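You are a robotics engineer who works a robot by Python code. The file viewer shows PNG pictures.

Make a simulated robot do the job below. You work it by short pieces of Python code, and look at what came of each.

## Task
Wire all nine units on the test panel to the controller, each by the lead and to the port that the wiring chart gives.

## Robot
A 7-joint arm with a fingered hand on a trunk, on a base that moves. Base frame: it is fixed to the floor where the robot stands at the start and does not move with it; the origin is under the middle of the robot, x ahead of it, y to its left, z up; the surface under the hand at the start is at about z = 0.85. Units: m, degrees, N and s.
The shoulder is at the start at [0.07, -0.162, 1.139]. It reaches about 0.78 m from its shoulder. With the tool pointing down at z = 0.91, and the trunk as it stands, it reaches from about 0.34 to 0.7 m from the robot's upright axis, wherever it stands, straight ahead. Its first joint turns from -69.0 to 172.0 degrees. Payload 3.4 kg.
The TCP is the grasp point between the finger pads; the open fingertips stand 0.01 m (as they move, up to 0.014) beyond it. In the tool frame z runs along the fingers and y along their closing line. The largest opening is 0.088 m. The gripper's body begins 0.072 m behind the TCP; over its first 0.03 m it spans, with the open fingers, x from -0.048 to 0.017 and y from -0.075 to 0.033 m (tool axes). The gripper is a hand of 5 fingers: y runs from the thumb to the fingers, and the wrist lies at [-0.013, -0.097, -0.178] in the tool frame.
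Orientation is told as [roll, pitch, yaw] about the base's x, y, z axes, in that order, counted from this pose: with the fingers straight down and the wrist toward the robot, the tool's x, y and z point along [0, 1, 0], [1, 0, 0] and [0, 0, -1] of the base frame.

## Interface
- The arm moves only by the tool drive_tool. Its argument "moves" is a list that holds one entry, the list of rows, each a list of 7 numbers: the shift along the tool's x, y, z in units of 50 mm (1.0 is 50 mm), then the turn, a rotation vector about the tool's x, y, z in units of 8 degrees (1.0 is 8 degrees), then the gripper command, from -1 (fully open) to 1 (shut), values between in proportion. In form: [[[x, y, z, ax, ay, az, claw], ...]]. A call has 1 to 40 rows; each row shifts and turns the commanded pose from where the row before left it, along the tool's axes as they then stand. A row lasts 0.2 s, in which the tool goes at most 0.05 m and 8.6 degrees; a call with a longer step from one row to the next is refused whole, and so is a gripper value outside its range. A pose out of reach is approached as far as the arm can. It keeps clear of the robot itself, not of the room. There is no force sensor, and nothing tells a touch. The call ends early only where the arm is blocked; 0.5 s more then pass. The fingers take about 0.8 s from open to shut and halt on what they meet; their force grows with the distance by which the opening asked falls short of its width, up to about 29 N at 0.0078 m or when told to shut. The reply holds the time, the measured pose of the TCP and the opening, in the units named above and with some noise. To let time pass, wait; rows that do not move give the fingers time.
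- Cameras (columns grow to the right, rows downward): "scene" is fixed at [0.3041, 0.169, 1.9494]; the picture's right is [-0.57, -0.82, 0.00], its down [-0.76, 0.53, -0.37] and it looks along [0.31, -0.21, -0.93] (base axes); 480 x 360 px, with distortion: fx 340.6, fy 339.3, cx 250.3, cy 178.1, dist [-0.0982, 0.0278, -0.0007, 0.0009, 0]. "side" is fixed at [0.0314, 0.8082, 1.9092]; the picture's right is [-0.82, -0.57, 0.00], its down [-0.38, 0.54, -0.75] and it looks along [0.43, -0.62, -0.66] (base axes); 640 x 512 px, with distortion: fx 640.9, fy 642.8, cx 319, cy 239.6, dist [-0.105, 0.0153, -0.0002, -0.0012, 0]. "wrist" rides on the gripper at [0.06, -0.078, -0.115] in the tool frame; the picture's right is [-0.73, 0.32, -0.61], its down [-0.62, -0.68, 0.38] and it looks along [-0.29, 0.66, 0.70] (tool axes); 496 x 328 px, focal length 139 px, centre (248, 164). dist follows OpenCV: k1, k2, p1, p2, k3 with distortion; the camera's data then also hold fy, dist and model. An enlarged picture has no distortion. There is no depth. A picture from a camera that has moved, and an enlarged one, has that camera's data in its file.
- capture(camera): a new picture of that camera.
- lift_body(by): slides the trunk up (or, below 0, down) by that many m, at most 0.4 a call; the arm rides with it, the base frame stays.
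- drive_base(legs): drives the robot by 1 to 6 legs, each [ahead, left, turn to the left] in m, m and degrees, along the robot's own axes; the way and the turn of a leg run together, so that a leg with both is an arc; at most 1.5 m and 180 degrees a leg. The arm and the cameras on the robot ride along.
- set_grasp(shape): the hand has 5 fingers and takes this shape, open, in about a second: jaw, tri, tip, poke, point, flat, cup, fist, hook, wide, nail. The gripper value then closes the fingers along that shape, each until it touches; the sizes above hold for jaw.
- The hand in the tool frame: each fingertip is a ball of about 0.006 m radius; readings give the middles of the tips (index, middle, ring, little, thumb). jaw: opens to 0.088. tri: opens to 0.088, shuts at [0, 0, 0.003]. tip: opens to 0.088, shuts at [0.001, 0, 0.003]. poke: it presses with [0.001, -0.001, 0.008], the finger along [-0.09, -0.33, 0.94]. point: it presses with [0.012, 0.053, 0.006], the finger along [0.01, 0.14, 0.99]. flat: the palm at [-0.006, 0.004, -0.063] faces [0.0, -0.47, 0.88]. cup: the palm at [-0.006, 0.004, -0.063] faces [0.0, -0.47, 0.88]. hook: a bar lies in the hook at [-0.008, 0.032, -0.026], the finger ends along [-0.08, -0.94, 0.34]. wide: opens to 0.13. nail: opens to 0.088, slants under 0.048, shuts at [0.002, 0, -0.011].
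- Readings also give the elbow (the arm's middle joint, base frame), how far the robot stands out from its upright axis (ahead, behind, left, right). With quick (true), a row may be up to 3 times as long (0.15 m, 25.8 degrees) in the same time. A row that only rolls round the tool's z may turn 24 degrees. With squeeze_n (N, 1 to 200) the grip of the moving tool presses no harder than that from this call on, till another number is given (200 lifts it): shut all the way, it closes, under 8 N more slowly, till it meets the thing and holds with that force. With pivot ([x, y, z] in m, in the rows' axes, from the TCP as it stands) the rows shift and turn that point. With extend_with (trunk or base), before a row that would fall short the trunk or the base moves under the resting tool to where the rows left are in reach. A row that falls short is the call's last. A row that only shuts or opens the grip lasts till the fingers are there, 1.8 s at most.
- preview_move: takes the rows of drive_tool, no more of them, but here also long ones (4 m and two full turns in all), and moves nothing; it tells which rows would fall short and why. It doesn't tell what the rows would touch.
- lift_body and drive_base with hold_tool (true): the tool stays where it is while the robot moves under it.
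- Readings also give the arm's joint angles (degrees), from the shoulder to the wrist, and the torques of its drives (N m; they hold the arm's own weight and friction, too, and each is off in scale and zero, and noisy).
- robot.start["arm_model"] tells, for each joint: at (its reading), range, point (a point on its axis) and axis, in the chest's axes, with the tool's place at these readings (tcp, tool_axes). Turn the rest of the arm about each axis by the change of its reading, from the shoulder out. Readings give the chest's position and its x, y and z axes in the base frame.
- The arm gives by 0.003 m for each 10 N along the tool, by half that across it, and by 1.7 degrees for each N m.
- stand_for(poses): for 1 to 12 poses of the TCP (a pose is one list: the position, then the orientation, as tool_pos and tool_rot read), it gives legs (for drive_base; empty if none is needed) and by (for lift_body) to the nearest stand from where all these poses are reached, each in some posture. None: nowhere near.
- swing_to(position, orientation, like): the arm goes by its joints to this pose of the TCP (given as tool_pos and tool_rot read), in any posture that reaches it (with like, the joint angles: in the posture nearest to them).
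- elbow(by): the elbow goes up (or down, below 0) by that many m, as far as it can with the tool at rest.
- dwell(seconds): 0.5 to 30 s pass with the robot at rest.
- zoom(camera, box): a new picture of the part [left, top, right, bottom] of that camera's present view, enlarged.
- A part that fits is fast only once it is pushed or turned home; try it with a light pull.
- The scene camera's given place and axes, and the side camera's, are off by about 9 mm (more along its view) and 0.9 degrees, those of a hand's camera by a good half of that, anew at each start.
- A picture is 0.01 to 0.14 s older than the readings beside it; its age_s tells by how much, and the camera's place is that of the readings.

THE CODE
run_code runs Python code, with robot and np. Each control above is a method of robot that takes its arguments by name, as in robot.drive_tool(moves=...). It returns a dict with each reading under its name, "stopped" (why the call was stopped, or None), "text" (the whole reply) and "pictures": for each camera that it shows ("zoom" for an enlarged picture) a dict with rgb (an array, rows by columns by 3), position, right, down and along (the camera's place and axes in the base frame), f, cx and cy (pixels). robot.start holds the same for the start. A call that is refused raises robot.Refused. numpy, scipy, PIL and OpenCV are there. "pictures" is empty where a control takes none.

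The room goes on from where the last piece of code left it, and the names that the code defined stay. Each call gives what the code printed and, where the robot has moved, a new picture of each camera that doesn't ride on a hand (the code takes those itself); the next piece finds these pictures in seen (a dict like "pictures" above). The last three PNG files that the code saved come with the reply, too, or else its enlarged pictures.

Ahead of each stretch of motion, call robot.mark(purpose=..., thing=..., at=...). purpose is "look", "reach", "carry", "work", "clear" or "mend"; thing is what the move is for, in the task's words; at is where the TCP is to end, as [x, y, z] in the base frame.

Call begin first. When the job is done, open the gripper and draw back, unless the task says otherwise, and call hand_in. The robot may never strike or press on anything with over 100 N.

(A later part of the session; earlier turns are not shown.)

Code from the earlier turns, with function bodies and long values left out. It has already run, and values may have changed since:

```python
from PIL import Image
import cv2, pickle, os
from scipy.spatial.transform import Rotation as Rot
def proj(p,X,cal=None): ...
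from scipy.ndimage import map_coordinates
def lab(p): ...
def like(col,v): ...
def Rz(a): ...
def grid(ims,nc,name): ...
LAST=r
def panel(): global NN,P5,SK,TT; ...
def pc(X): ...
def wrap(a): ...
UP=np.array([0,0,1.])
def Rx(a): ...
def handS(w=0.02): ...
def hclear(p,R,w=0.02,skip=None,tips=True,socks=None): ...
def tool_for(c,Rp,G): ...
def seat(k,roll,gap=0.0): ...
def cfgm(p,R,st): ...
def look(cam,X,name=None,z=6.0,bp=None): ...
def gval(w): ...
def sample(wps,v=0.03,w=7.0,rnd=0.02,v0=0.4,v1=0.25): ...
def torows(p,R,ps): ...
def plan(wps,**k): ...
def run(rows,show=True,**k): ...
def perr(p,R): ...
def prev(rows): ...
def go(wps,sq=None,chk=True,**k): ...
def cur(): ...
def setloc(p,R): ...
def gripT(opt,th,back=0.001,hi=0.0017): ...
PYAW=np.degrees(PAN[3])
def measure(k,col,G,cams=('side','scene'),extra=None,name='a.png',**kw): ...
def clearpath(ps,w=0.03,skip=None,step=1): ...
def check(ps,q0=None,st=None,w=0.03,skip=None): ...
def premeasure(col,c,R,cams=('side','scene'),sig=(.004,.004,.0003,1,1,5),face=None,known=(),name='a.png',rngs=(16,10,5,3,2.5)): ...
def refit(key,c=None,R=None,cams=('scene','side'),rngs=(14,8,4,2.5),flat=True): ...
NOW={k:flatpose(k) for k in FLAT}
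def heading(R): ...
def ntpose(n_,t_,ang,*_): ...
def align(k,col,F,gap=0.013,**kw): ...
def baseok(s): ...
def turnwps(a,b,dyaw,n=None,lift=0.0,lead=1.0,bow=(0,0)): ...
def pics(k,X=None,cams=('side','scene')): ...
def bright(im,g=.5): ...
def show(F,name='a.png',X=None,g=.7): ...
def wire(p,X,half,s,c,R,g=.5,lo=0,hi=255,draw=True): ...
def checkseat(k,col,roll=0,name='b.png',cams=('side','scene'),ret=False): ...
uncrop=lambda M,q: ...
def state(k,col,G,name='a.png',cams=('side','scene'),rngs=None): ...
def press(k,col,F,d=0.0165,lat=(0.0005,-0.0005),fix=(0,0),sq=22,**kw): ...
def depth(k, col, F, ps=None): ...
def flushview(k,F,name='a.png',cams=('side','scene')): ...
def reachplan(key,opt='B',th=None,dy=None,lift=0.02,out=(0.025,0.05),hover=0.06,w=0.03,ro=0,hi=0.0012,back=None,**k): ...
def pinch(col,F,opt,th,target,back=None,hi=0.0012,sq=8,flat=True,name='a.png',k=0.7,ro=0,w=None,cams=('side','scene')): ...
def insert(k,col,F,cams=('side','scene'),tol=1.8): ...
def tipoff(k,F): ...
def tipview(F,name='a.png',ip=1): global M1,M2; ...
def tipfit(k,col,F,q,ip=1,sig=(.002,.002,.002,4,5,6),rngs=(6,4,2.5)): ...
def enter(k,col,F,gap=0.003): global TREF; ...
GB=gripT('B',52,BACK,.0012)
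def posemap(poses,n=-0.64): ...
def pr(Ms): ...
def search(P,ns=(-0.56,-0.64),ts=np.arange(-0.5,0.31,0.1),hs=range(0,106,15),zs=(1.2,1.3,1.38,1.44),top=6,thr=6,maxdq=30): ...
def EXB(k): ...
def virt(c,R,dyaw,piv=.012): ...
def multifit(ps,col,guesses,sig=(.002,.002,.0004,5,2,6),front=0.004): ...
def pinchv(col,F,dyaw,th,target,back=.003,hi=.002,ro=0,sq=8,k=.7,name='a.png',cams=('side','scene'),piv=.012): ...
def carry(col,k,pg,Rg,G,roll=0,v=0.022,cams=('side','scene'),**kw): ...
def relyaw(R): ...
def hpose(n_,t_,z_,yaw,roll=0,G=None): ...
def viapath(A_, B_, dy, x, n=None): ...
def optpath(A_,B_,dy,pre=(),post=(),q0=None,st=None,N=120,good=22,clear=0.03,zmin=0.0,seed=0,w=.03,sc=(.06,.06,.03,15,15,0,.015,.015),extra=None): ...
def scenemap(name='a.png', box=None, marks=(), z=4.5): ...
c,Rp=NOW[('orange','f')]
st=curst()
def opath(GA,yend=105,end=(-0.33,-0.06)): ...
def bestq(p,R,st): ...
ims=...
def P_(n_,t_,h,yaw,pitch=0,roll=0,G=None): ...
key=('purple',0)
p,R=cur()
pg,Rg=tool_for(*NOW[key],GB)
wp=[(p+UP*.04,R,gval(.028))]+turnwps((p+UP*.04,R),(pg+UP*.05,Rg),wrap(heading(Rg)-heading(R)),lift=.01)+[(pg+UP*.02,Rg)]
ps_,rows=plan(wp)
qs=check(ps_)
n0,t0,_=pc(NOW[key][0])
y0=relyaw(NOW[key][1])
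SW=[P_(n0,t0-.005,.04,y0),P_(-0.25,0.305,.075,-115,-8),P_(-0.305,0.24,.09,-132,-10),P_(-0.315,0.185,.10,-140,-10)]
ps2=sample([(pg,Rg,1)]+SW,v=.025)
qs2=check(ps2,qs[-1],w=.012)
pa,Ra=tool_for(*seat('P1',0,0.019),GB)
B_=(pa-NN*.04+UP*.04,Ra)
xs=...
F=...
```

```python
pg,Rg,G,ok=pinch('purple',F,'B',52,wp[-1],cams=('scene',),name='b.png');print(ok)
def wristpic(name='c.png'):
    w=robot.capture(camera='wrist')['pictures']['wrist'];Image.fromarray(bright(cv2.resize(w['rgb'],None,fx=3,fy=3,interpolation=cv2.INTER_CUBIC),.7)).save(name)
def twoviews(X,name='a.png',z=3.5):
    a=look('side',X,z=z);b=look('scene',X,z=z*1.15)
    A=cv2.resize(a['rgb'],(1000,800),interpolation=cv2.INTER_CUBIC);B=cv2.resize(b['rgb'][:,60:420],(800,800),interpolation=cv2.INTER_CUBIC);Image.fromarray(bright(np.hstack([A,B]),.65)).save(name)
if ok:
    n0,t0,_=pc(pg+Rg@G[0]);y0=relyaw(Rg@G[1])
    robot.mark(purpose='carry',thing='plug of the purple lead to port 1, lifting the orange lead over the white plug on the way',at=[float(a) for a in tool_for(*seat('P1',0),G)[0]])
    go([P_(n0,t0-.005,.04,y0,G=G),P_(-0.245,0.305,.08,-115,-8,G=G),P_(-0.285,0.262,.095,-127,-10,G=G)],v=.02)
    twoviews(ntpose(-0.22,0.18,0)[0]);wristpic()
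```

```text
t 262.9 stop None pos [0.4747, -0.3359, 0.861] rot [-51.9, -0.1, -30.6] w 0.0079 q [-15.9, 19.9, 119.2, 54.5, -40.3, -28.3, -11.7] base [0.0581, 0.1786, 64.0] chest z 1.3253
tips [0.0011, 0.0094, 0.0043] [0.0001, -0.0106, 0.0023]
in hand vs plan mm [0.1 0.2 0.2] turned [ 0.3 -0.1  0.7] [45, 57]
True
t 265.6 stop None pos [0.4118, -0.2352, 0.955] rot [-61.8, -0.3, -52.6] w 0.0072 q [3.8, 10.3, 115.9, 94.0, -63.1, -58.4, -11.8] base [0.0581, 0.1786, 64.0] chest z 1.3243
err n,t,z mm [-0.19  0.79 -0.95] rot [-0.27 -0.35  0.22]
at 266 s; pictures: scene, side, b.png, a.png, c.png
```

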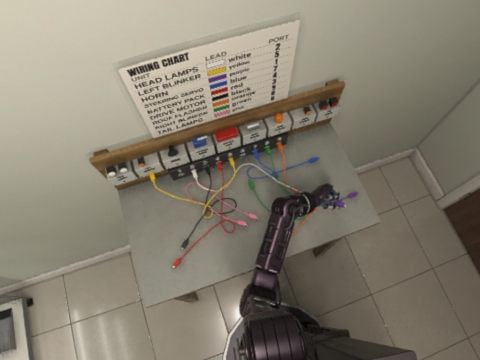

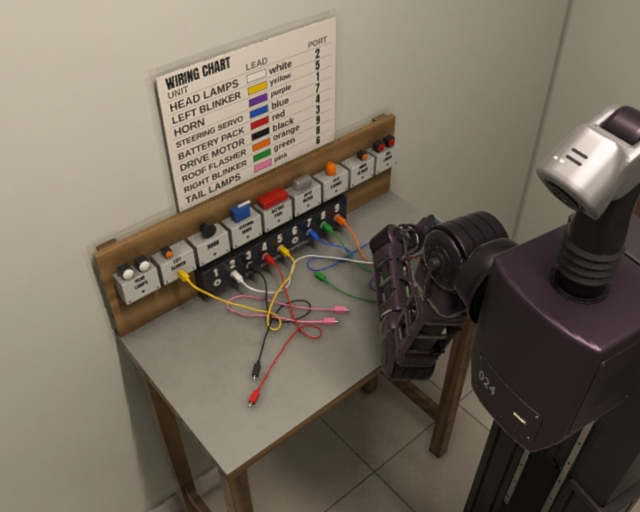

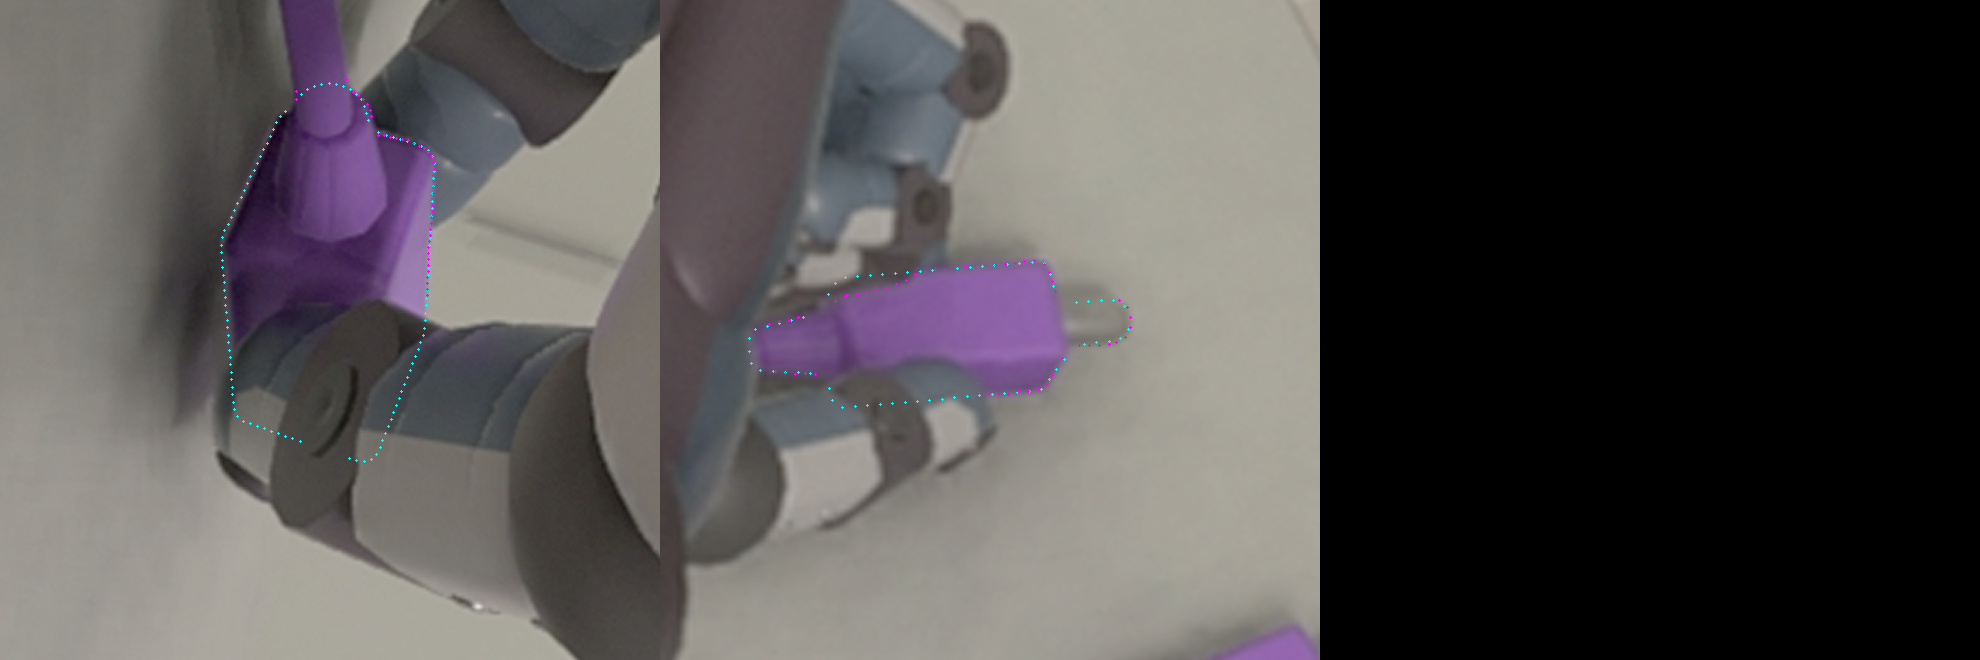

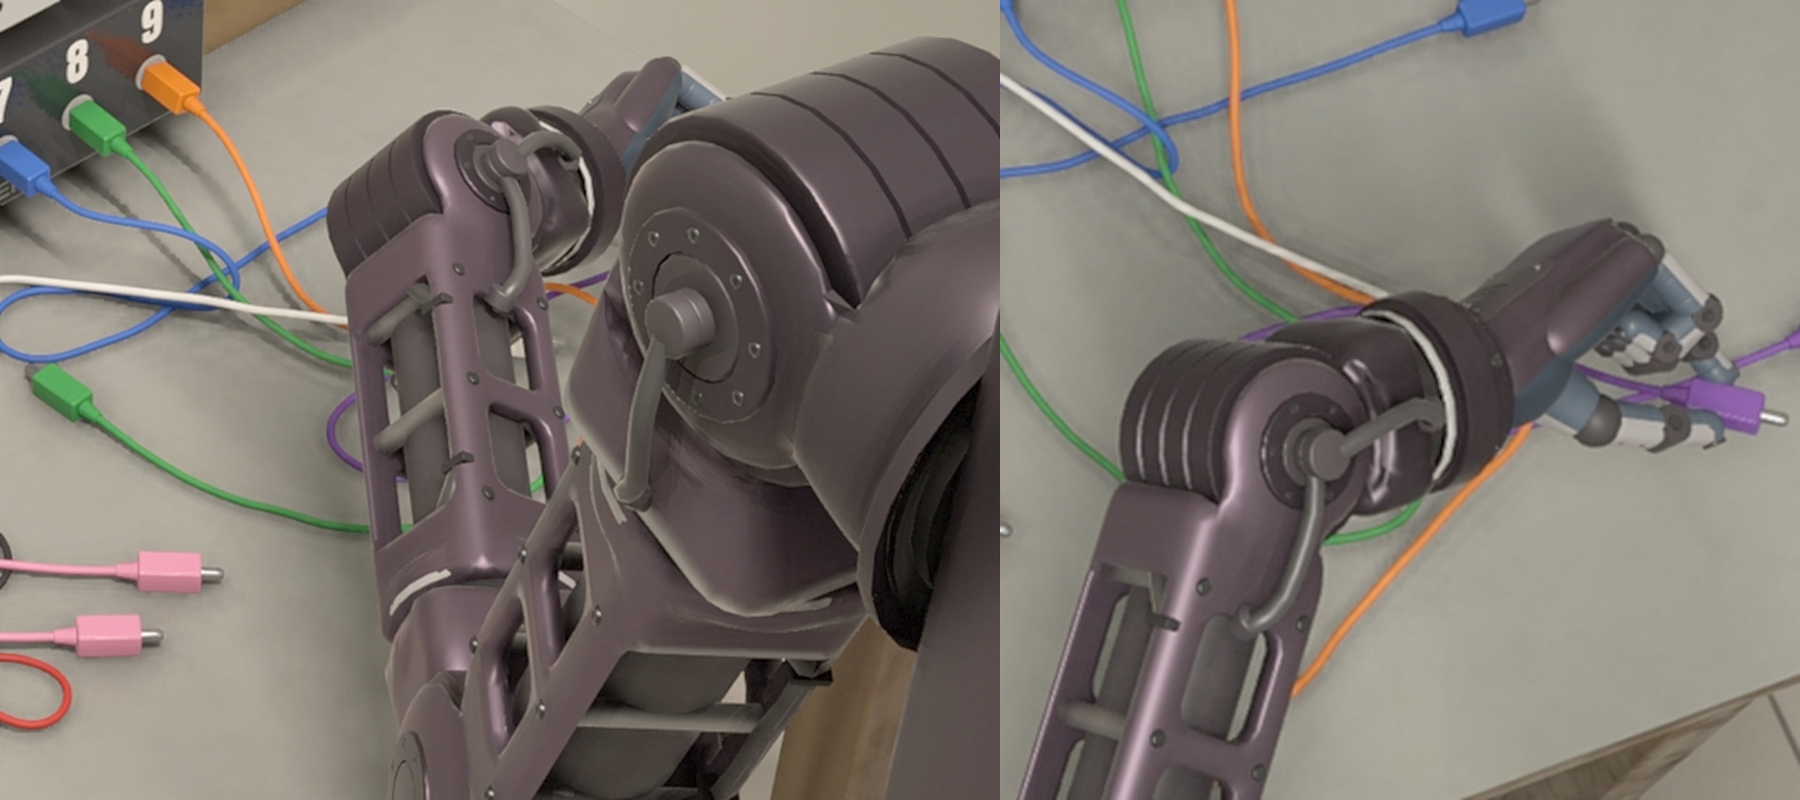

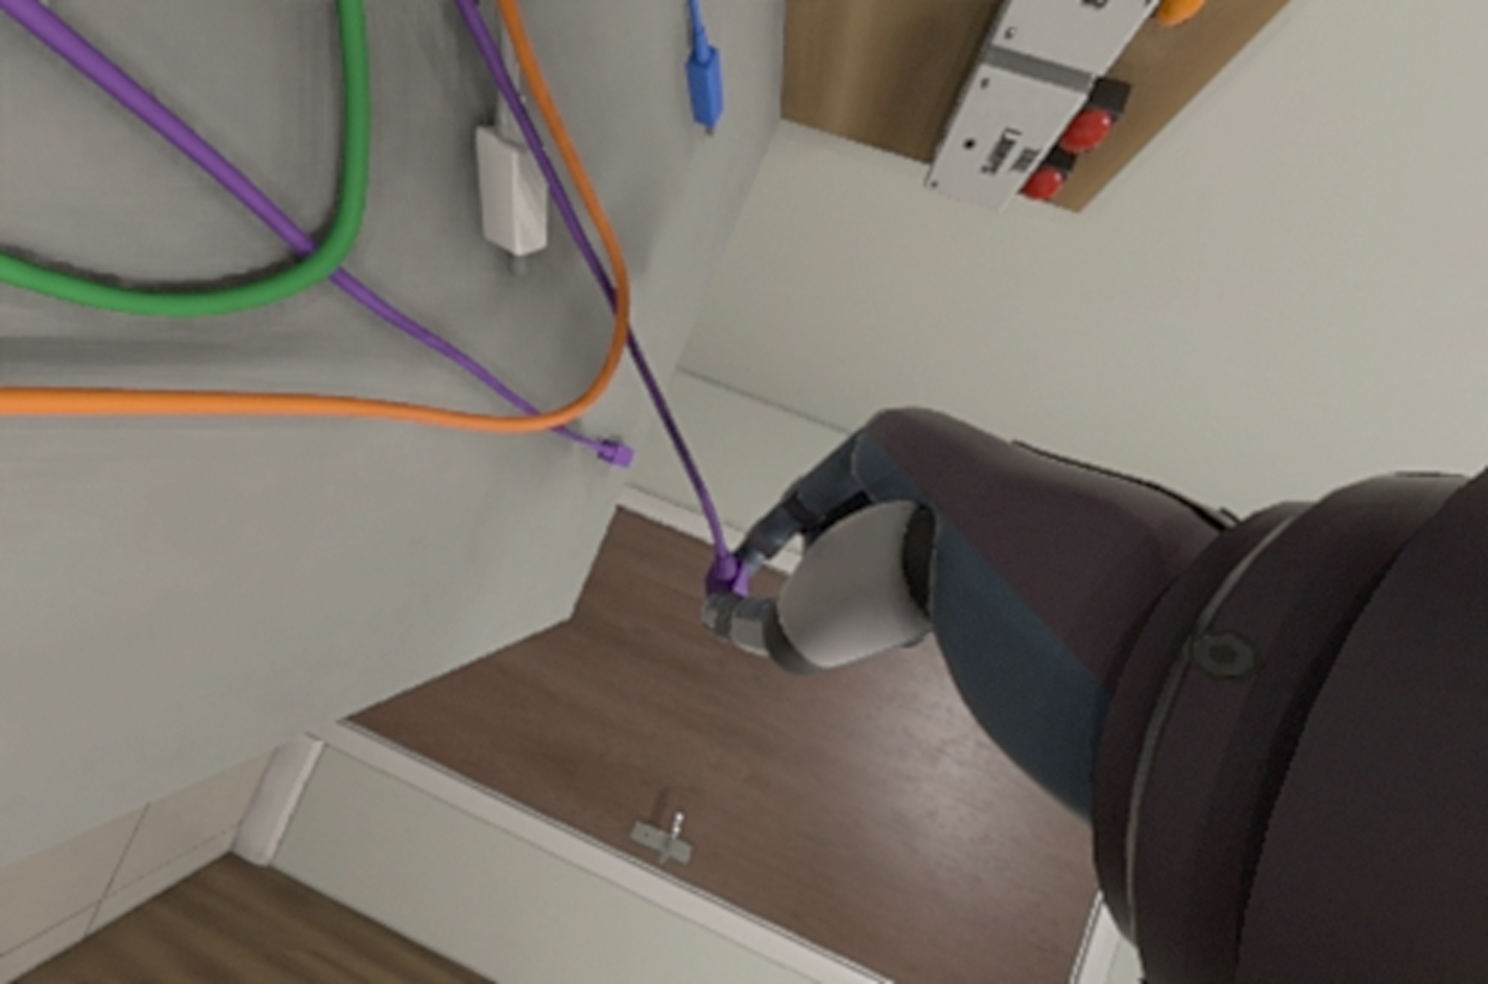

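```python
wp=[P_(-0.312,0.19,.11,-138,-10,G=G),P_(-0.30,0.125,.125,-138,-10,G=G),P_(-0.265,0.06,.135,-128,-8,G=G)]
check(plan(wp,v=.02)[0],w=.012)
if go(wp,v=.02):
    twoviews(ntpose(-0.22,0.16,0)[0]);wristpic()
```

```text
rows 13 clear 0.0903 sphere 22 row 0 margin 21 [ 40.   6. 106. 106. -97. -58.  -6.]
t 269.7 stop None pos [0.4829, -0.0444, 0.9948] rot [-60.1, 0.2, -54.3] w 0.0072 q [36.5, 4.9, 102.6, 106.2, -94.4, -62.9, -6.1] base [0.0581, 0.1786, 64.0] chest z 1.3251
err n,t,z mm [-0.21 -0.65 -1.12] rot [-0.09  0.12 -0.44]
at 270 s; pictures: scene, side, a.png, c.png
```

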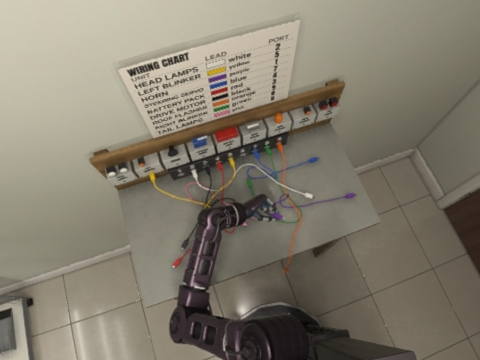

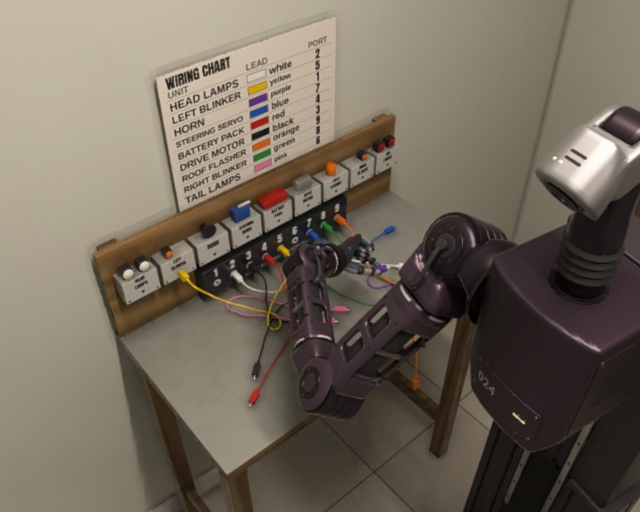

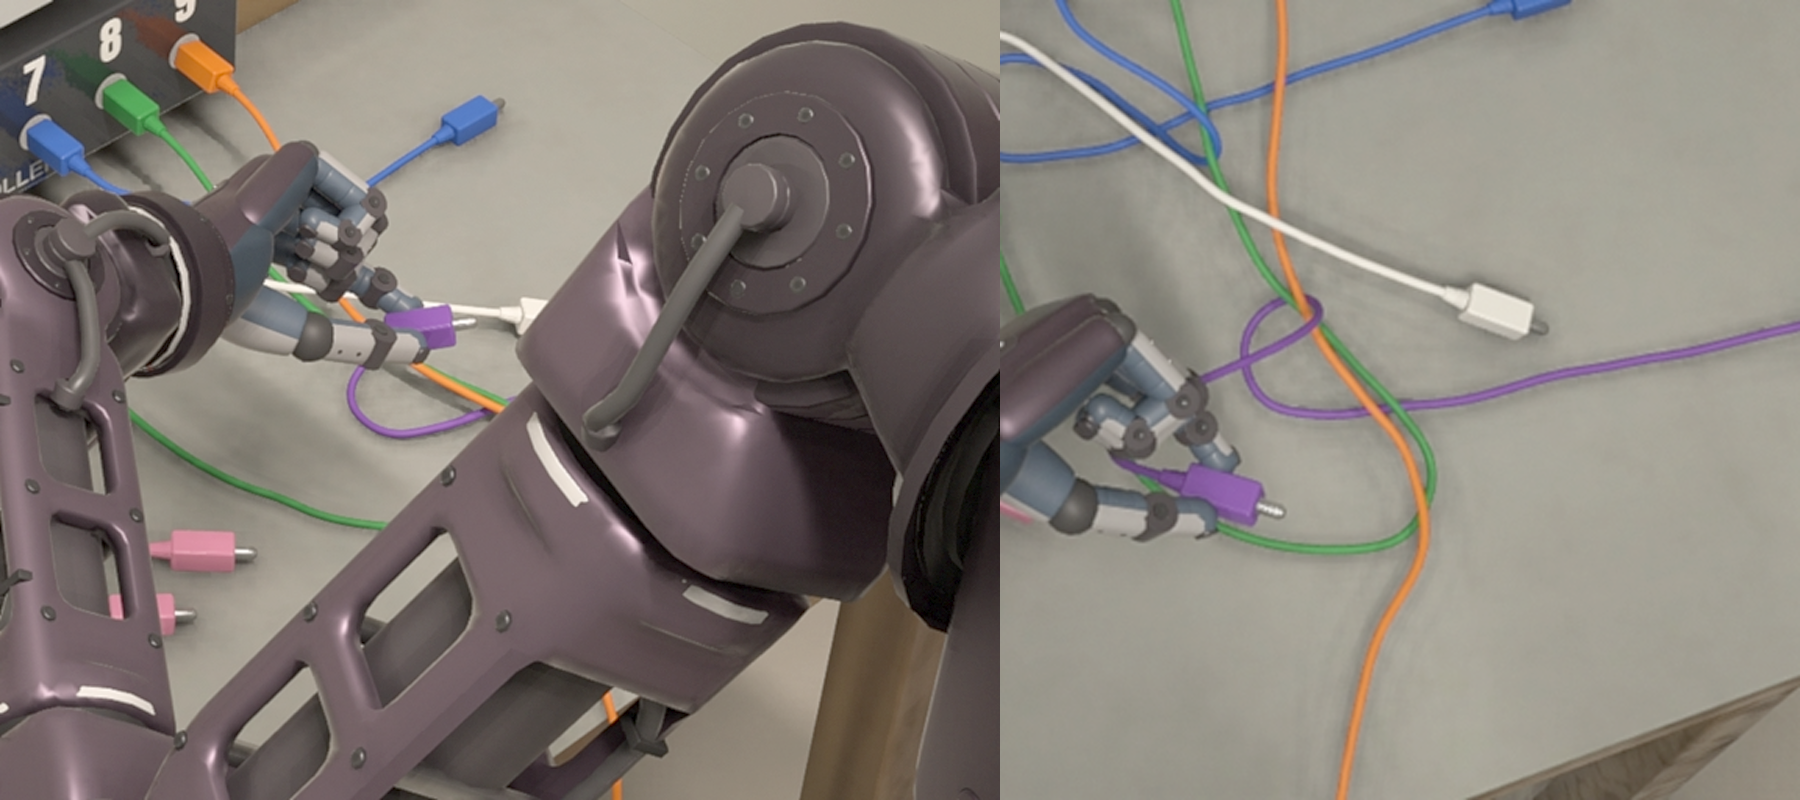

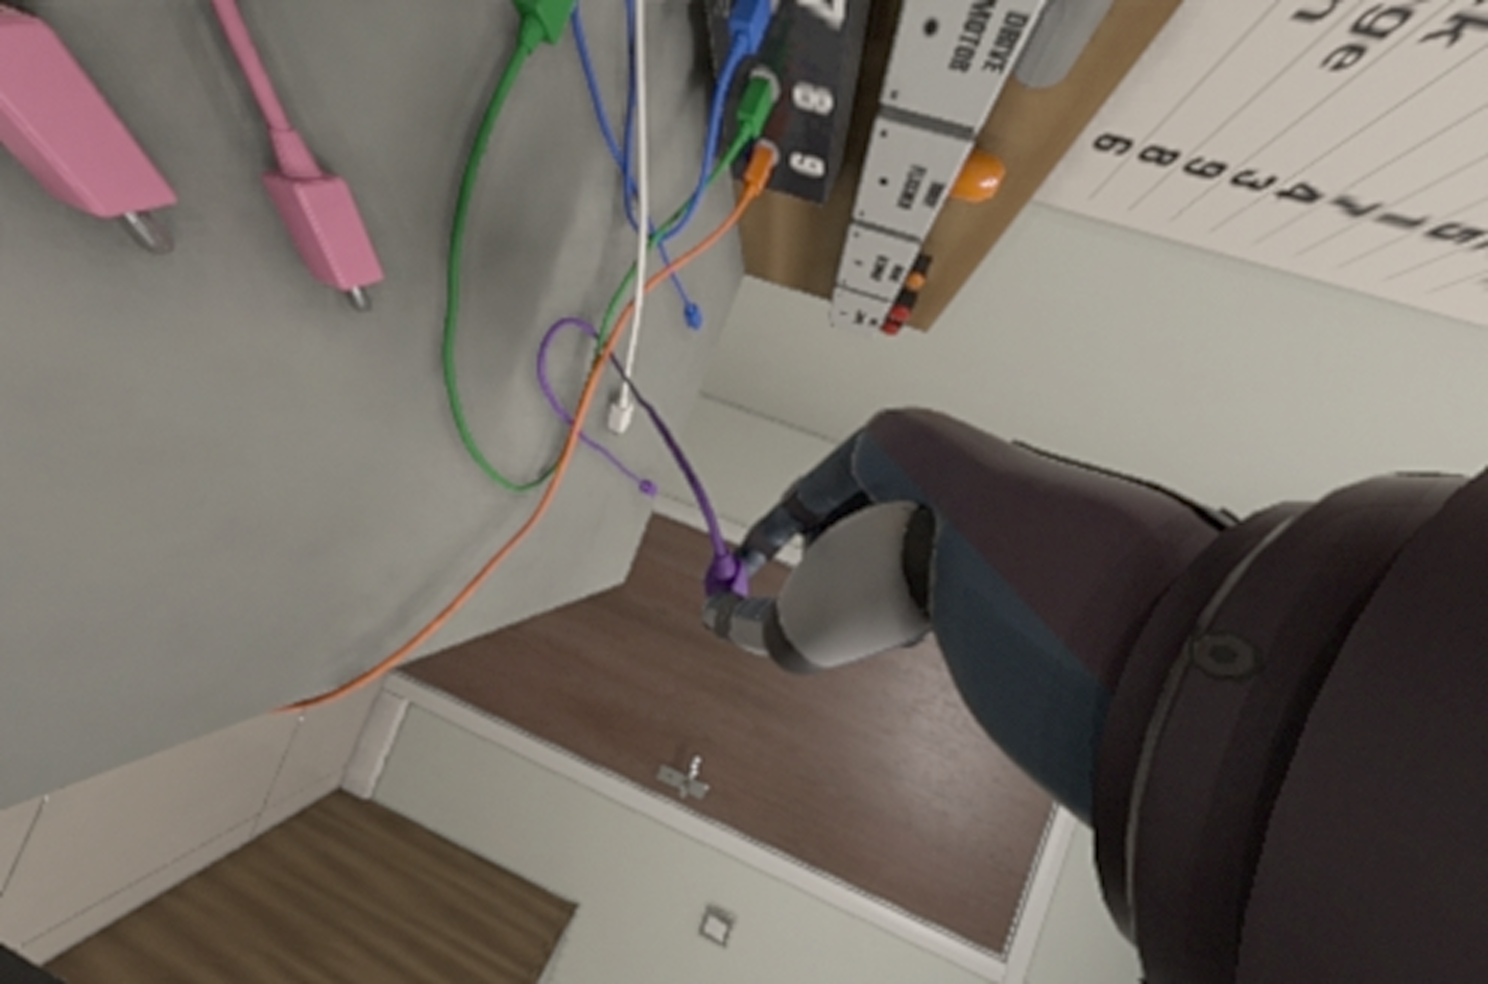

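```python
p,R=cur();q0=np.array(LAST['joint angles']);pa,Ra=tool_for(*seat('P1',0,0.019),G);B_=(pa-NN*.04+UP*.04,Ra)
M_=P_(-0.16,-0.07,.20,-70,-5,G=G)
wp1=turnwps((p,R),M_,wrap(heading(M_[1])-heading(R)),lift=.02);wp2=turnwps(M_,B_,wrap(heading(Ra)-heading(M_[1])),lift=.01,bow=(0.01,0))+[(pa-NN*.016+UP*.002,Ra),(pa,Ra)]
ps_,rows=plan(wp1+wp2+[tool_for(*seat('P1',0,0.0),G)],v=.022);qs=check(ps_,w=.012);t=prev(rows[:40]);print(t)
if t.startswith('every') and go(wp1,v=.022):
    twoviews(ntpose(-0.2,0.12,0)[0]);wristpic()
```

```text
rows 24 clear 0.0110 sphere 5 row 23 margin 13 [  13.   21.   90.   69.   41.  -59. -134.]
every row is in reach
t 272.4 stop None pos [0.6129, 0.0576, 1.0607] rot [-57.1, 0.3, 4.4] w 0.0072 q [29.7, -5.9, 80.8, 126.1, -45.2, -56.5, -59.7] base [0.0581, 0.1786, 64.0] chest z 1.325
err n,t,z mm [-1.24 -0.53 -0.91] rot [-0.17  0.04  0.24]
at 273 s; pictures: scene, side, a.png, c.png
```

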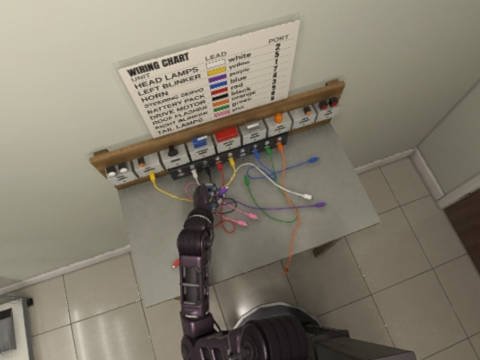

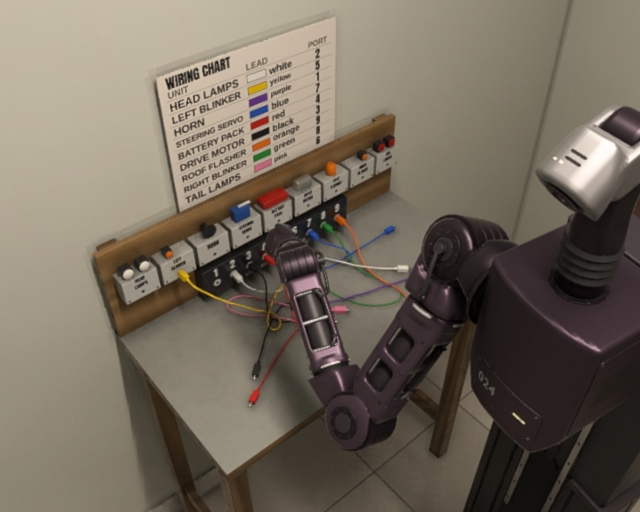

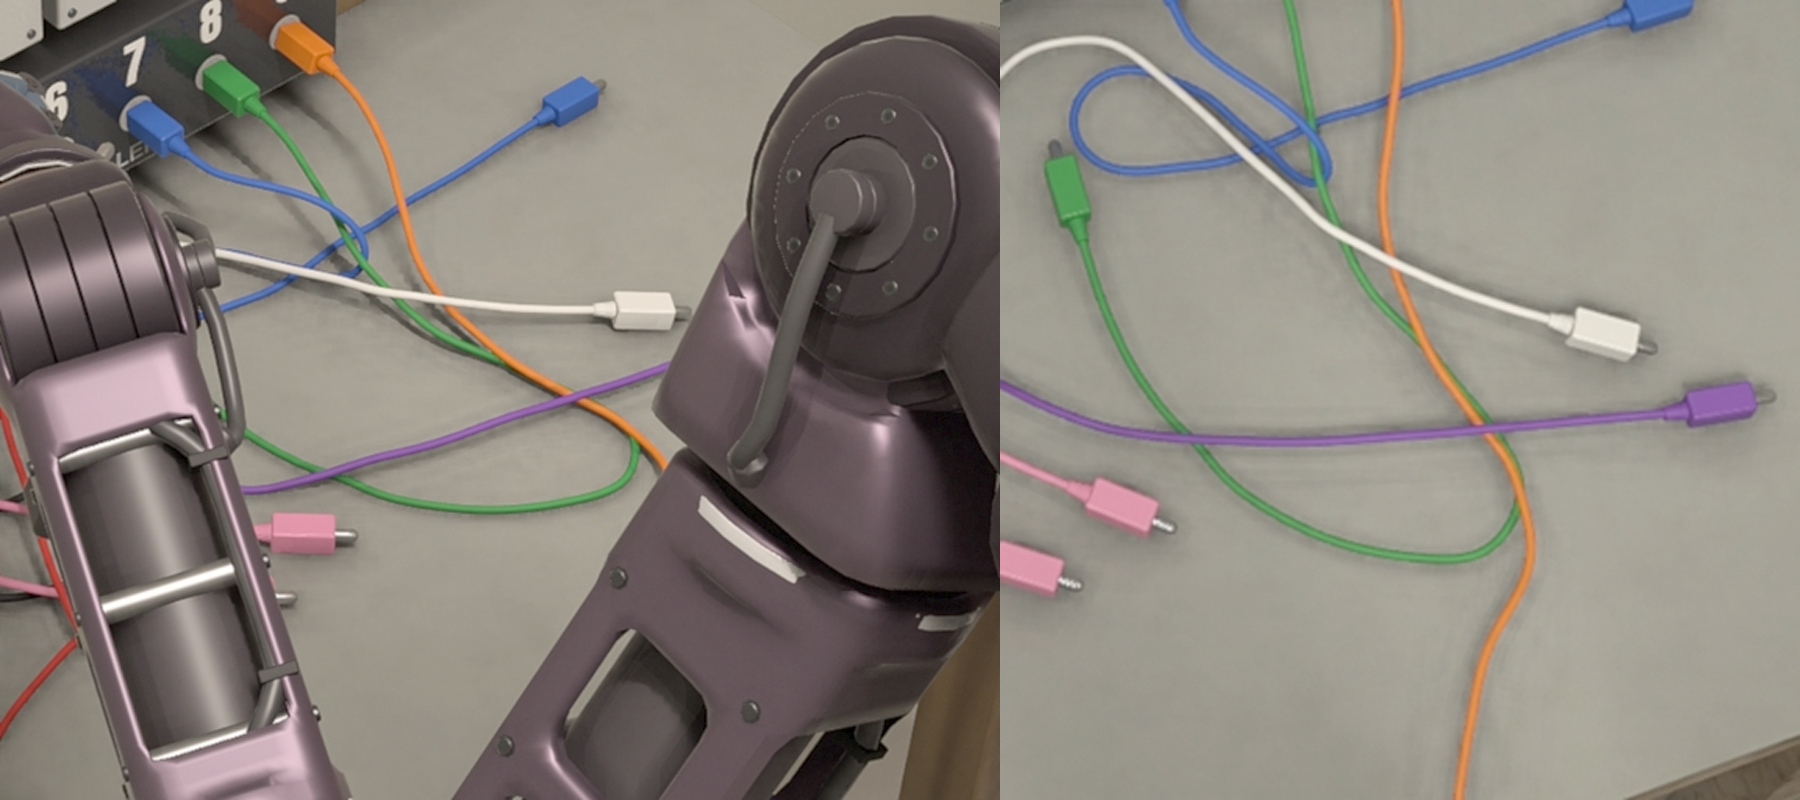

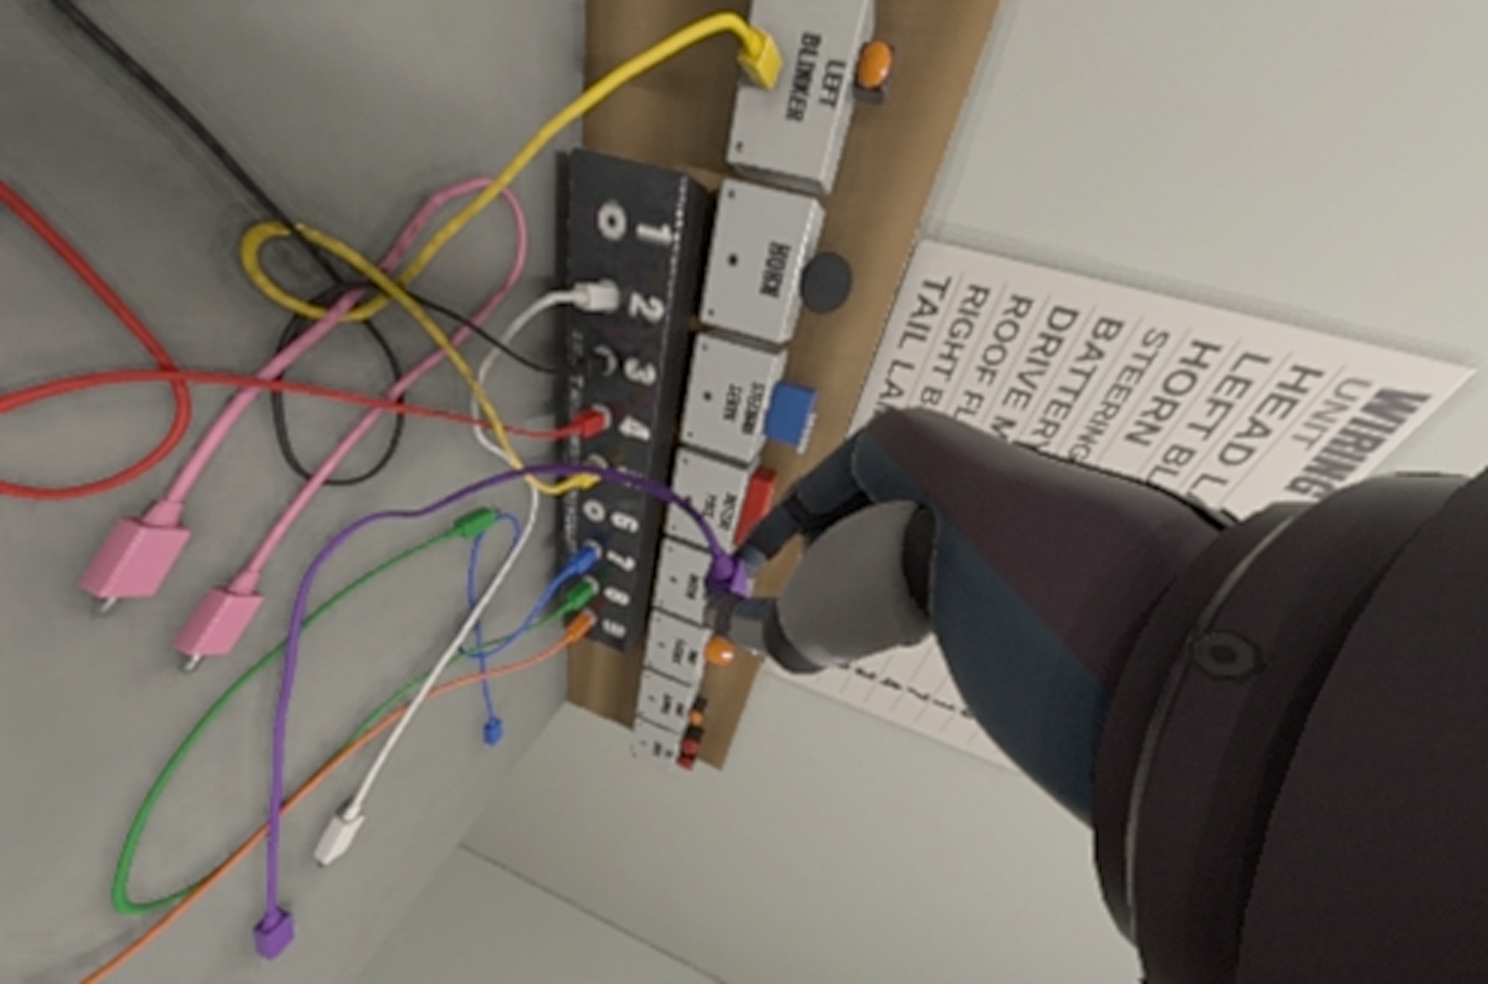

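```python
from scipy import ndimage as ndi
def cord3d(col,box,step=0.003,views=None,thr=.5):
    # voxels (n0,n1,t0,t1,z0,z1) that have the cord's colour in every view
    n0,n1,t0,t1,z0,z1=box;g=np.stack(np.meshgrid(np.arange(n0,n1,step),np.arange(t0,t1,step),np.arange(z0,z1,step),indexing='ij'),-1).reshape(-1,3)
    X=P5+g[:,:1]*NN+g[:,1:2]*TT;X[:,2]=g[:,2];c=X.mean(0);views=views or [look('side',c,z=4),look('scene',c,z=4)];ok=np.ones(len(X),bool)
    for p in views:
        m=ndi.maximum_filter(like(col,lab(p)),3);u=proj(p,X);ok&=map_coordinates(m,[u[:,1],u[:,0]],order=0,cval=0)>thr
    return X[ok]
Y=cord3d('yellow',(-0.16,-0.04,-0.28,-0.13,0.855,1.0));Yp=pc(Y)
for t_ in np.arange(-0.26,-0.13,.015):
    s=np.abs(Yp[:,1]-t_)<.003
    if s.any():print(round(t_,3),Yp[s].mean(0).round(3),Yp[s].std(0).round(3))
def cordclear(ps,Y,w=.012,G=None):
    o=[]
    for i,(p,R,g) in enumerate(ps):
        H=handS(w);X=p+H[:,:3]@R.T;r=H[:,3]
        if G is not None:X=np.vstack([X,[p+R@(G[0]+G[1]@[a,0,0]) for a in(-.02,-.008,.008,.02)]]);r=np.r_[r,.004,.008,.008,.003]
        d=np.linalg.norm(X[:,None]-Y[None],axis=2).min(1)-r;o.append((round(d.min(),4),int(d.argmin()),i))
    return min(o)
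for pre in ((.04,.04),(.025,.045),(.015,.04)):
    B_=(pa-NN*pre[0]+UP*pre[1],Ra);wp2=turnwps(cur(),B_,wrap(heading(Ra)-heading(M_[1])),lift=.015,bow=(0.01,0))+[(pa-NN*.008+UP*.004,Ra),(pa,Ra)]
    ps_,rows=plan(wp2+[tool_for(*seat('P1',0,0.0),G)],v=.022);print(pre,cordclear(ps_,Y,G=G),np.round(clearpath(ps_,w=.012),4),prev(rows))
```

```text
-0.26 [-0.045 -0.259  0.978] [0.002 0.    0.01 ]
-0.245 [-0.062 -0.245  0.973] [0.004 0.001 0.004]
-0.23 [-0.073 -0.231  0.957] [0.004 0.001 0.004]
-0.215 [-0.082 -0.215  0.943] [0.004 0.001 0.005]
-0.2 [-0.089 -0.2    0.929] [0.004 0.001 0.004]
-0.185 [-0.094 -0.185  0.916] [0.004 0.001 0.004]
-0.17 [-0.1   -0.171  0.905] [0.004 0.001 0.005]
(0.04, 0.04) (np.float64(-0.0084), 4, 13) [ 0.011  5.    15.   ] every row is in reach
(0.025, 0.045) (np.float64(-0.0086), 4, 12) [ 0.011  5.    14.   ] every row is in reach
(0.015, 0.04) (np.float64(-0.0087), 4, 12) [ 0.011  5.    14.   ] every row is in reach
at 273 s; pictures: scene, side, 1521_zoom.png, 1523_zoom.png
```

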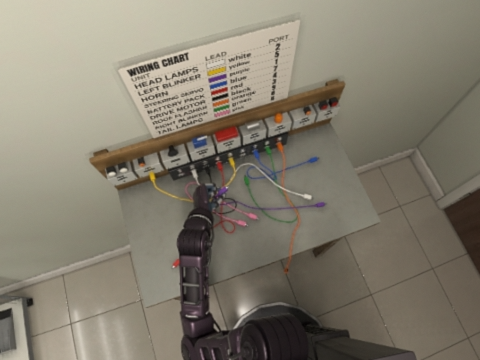

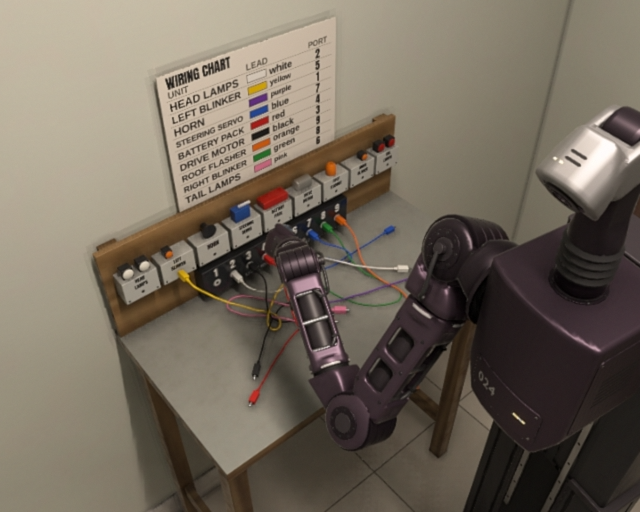

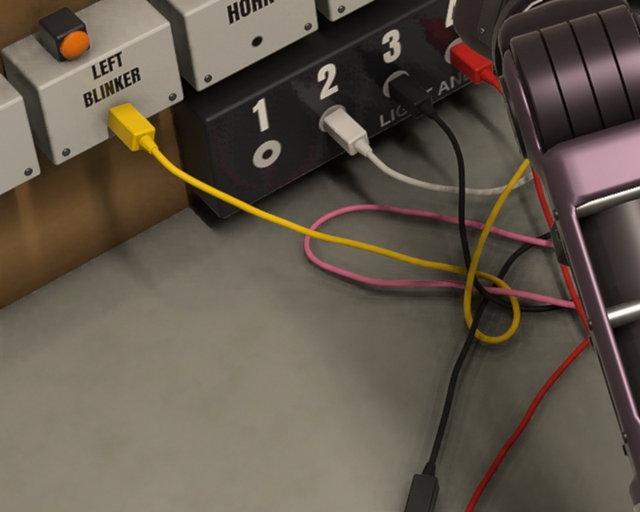

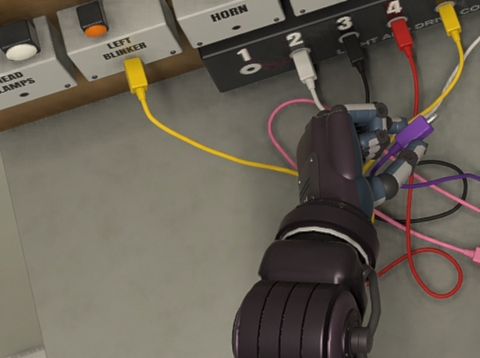

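```python
for ro in (0,8,14,20):
    pa,Ra=tool_for(*seat('P1',ro,0.019),G);B_=(pa-NN*.02+UP*.045,Ra);wp2=turnwps(cur(),B_,wrap(heading(Ra)-heading(M_[1])),lift=.015,bow=(0.01,0))+[(pa-NN*.008+UP*.005,Ra),(pa,Ra)]
    e=tool_for(*seat('P1',ro,-0.012),G);ps_,rows=plan(wp2+[e],v=.022);print(ro,cordclear(ps_,Y,G=G),np.round(hclear(*tool_for(*seat('P1',ro),G),w=.024,tips=False),4),prev(rows));check(ps_[:-2],w=.012)
```

```text
0 (np.float64(-0.0064), 3, 12) [0.008 6.   ] every row is in reach
rows 14 clear 0.0151 sphere 6 row 13 margin 17 [   6.   20.   82.   72.   47.  -55. -127.]
8 (np.float64(-0.0006), 3, 12) [0.0053 6.    ] every row is in reach
rows 14 clear 0.0127 sphere 6 row 13 margin 15 [   9.   20.   90.   68.   53.  -59. -135.]
14 (np.float64(0.004), 3, 12) [0.0038 6.    ] every row is in reach
rows 14 clear 0.0112 sphere 6 row 13 margin 16 [   7.   21.   89.   65.   63.  -57. -136.]
20 (np.float64(0.0081), 3, 12) [0.0027 6.    ] every row is in reach
rows 14 clear 0.0099 sphere 6 row 13 margin 16 [   8.   22.   93.   61.   67.  -60. -140.]
at 273 s; pictures: scene, side
```

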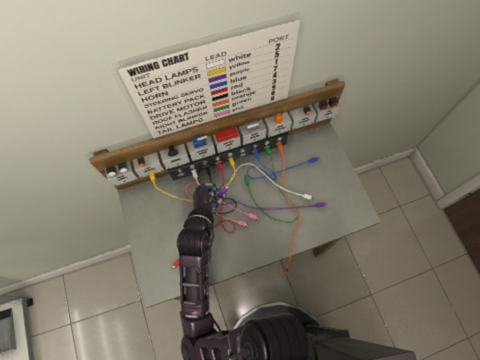

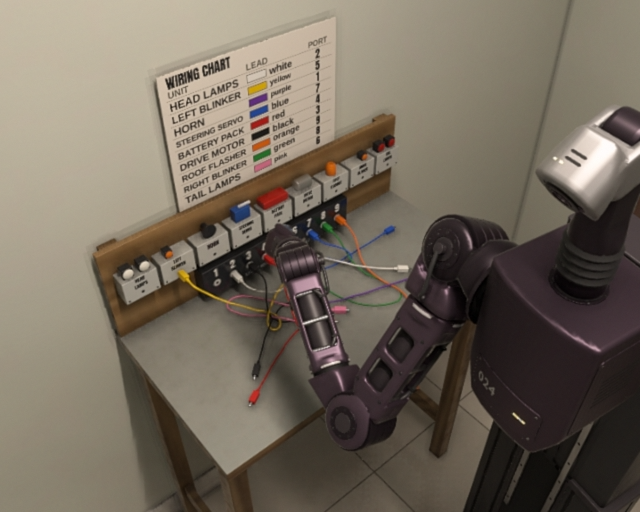

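```python
pa,Ra=tool_for(*seat('P1',10,0.019),G);B_=(pa-NN*.02+UP*.045,Ra);wp2=turnwps(cur(),B_,wrap(heading(Ra)-heading(M_[1])),lift=.015,bow=(0.01,0))+[(pa-NN*.008+UP*.005,Ra),(pa,Ra)]
if go(wp2,v=.022):F=measure('P1','purple',G,extra=EXB('P1'))
```

```text
t 275.9 stop None pos [0.7577, 0.1223, 0.9089] rot [-51.9, -9.9, 74.4] w 0.0093 q [-21.4, 26.7, 53.9, 71.9, 88.4, -26.9, -118.8] base [0.0581, 0.1786, 64.0] chest z 1.3244
err n,t,z mm [-0.95 -1.4   1.54] rot [ 0.1  -0.15  0.12]
cam shift [ 0.57 -0.97  0.4 ] sd [0.24 0.33 0.4 ] face [(25, 0.16), (25, 0.12), (241, 0.16)]
plug [('wrist', 67, 0.21), ('side', 13, 0.18), ('scene', 4, 0.29), ('wrist', 47, 0.14), ('wrist', 18, 0.11)] sd [0.37 0.18 0.11 0.65 0.36 0.59]
tip rel. socket n,t,z mm [-10.25   0.3    4.31] roll,pitch,yaw [ 5.7 -3.9 -0.3]
in hand moved mm [-0.65 -0.56  0.2 ] turned [-4.4 -3.8  0.4] tips [0.001, 0.0084, 0.003] [-0.0002, -0.0117, 0.0019]
at 277 s; pictures: scene, side, a.png
```

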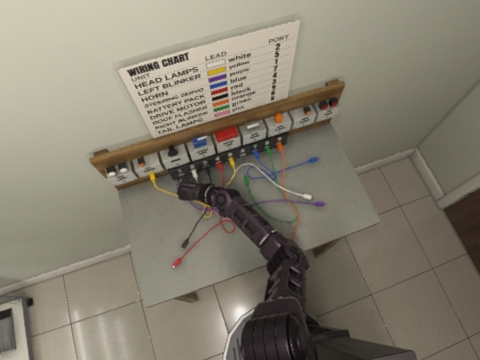

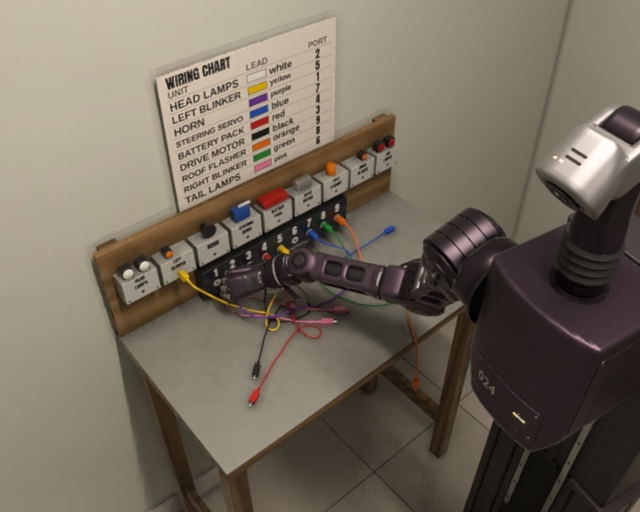

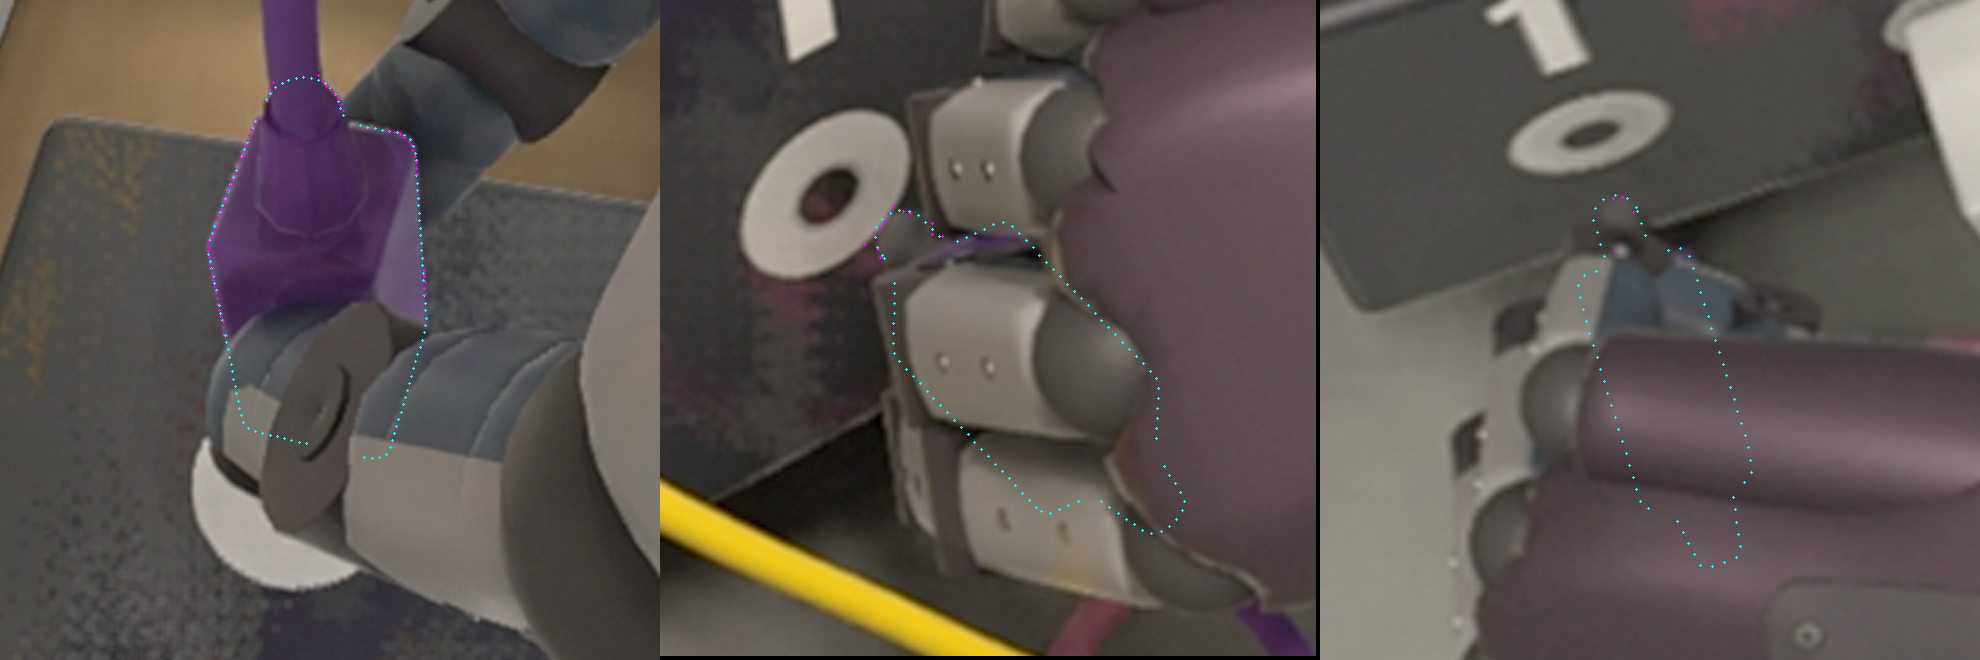

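```python
_EXB=EXB
def EXB(k):
    return [SK[k]+TT*0.03-UP*.005,SK[k]+TT*0.07+UP*.015] if k=='P1' else _EXB(k)
F=align('P1','purple',F,gap=0.0135,cams=('side',),extra=EXB('P1'),name='b.png');tipview(F)
```

```text
t 278.5 stop None pos [0.7659, 0.1221, 0.907] rot [-47.7, -10.1, 73.7] w 0.0105 q [-21.5, 29.9, 53.0, 69.1, 87.7, -29.0, -113.5] base [0.0581, 0.1786, 64.0] chest z 1.3244
cam shift [ 0.45 -1.07  0.7 ] sd [0.22 0.2  0.18] face [(0, None), (206, 0.18), (424, 0.23)]
plug [('wrist', 83, 0.2), ('side', 12, 0.39), ('wrist', 18, 0.46), ('wrist', 0, None)] sd [0.47 0.17 0.12 0.86 0.38 0.69]
tip rel. socket n,t,z mm [-3.3   0.49 -0.27] roll,pitch,yaw [10.5  0.3 -3.7]
in hand moved mm [ 0.53  0.87 -0.54] turned [ 4.5 -0.2 -3.6] tips [0.0006, 0.0094, 0.0031] [0.0011, -0.0121, 0.0024]
at 280 s; pictures: scene, side, b.png, a.png
```

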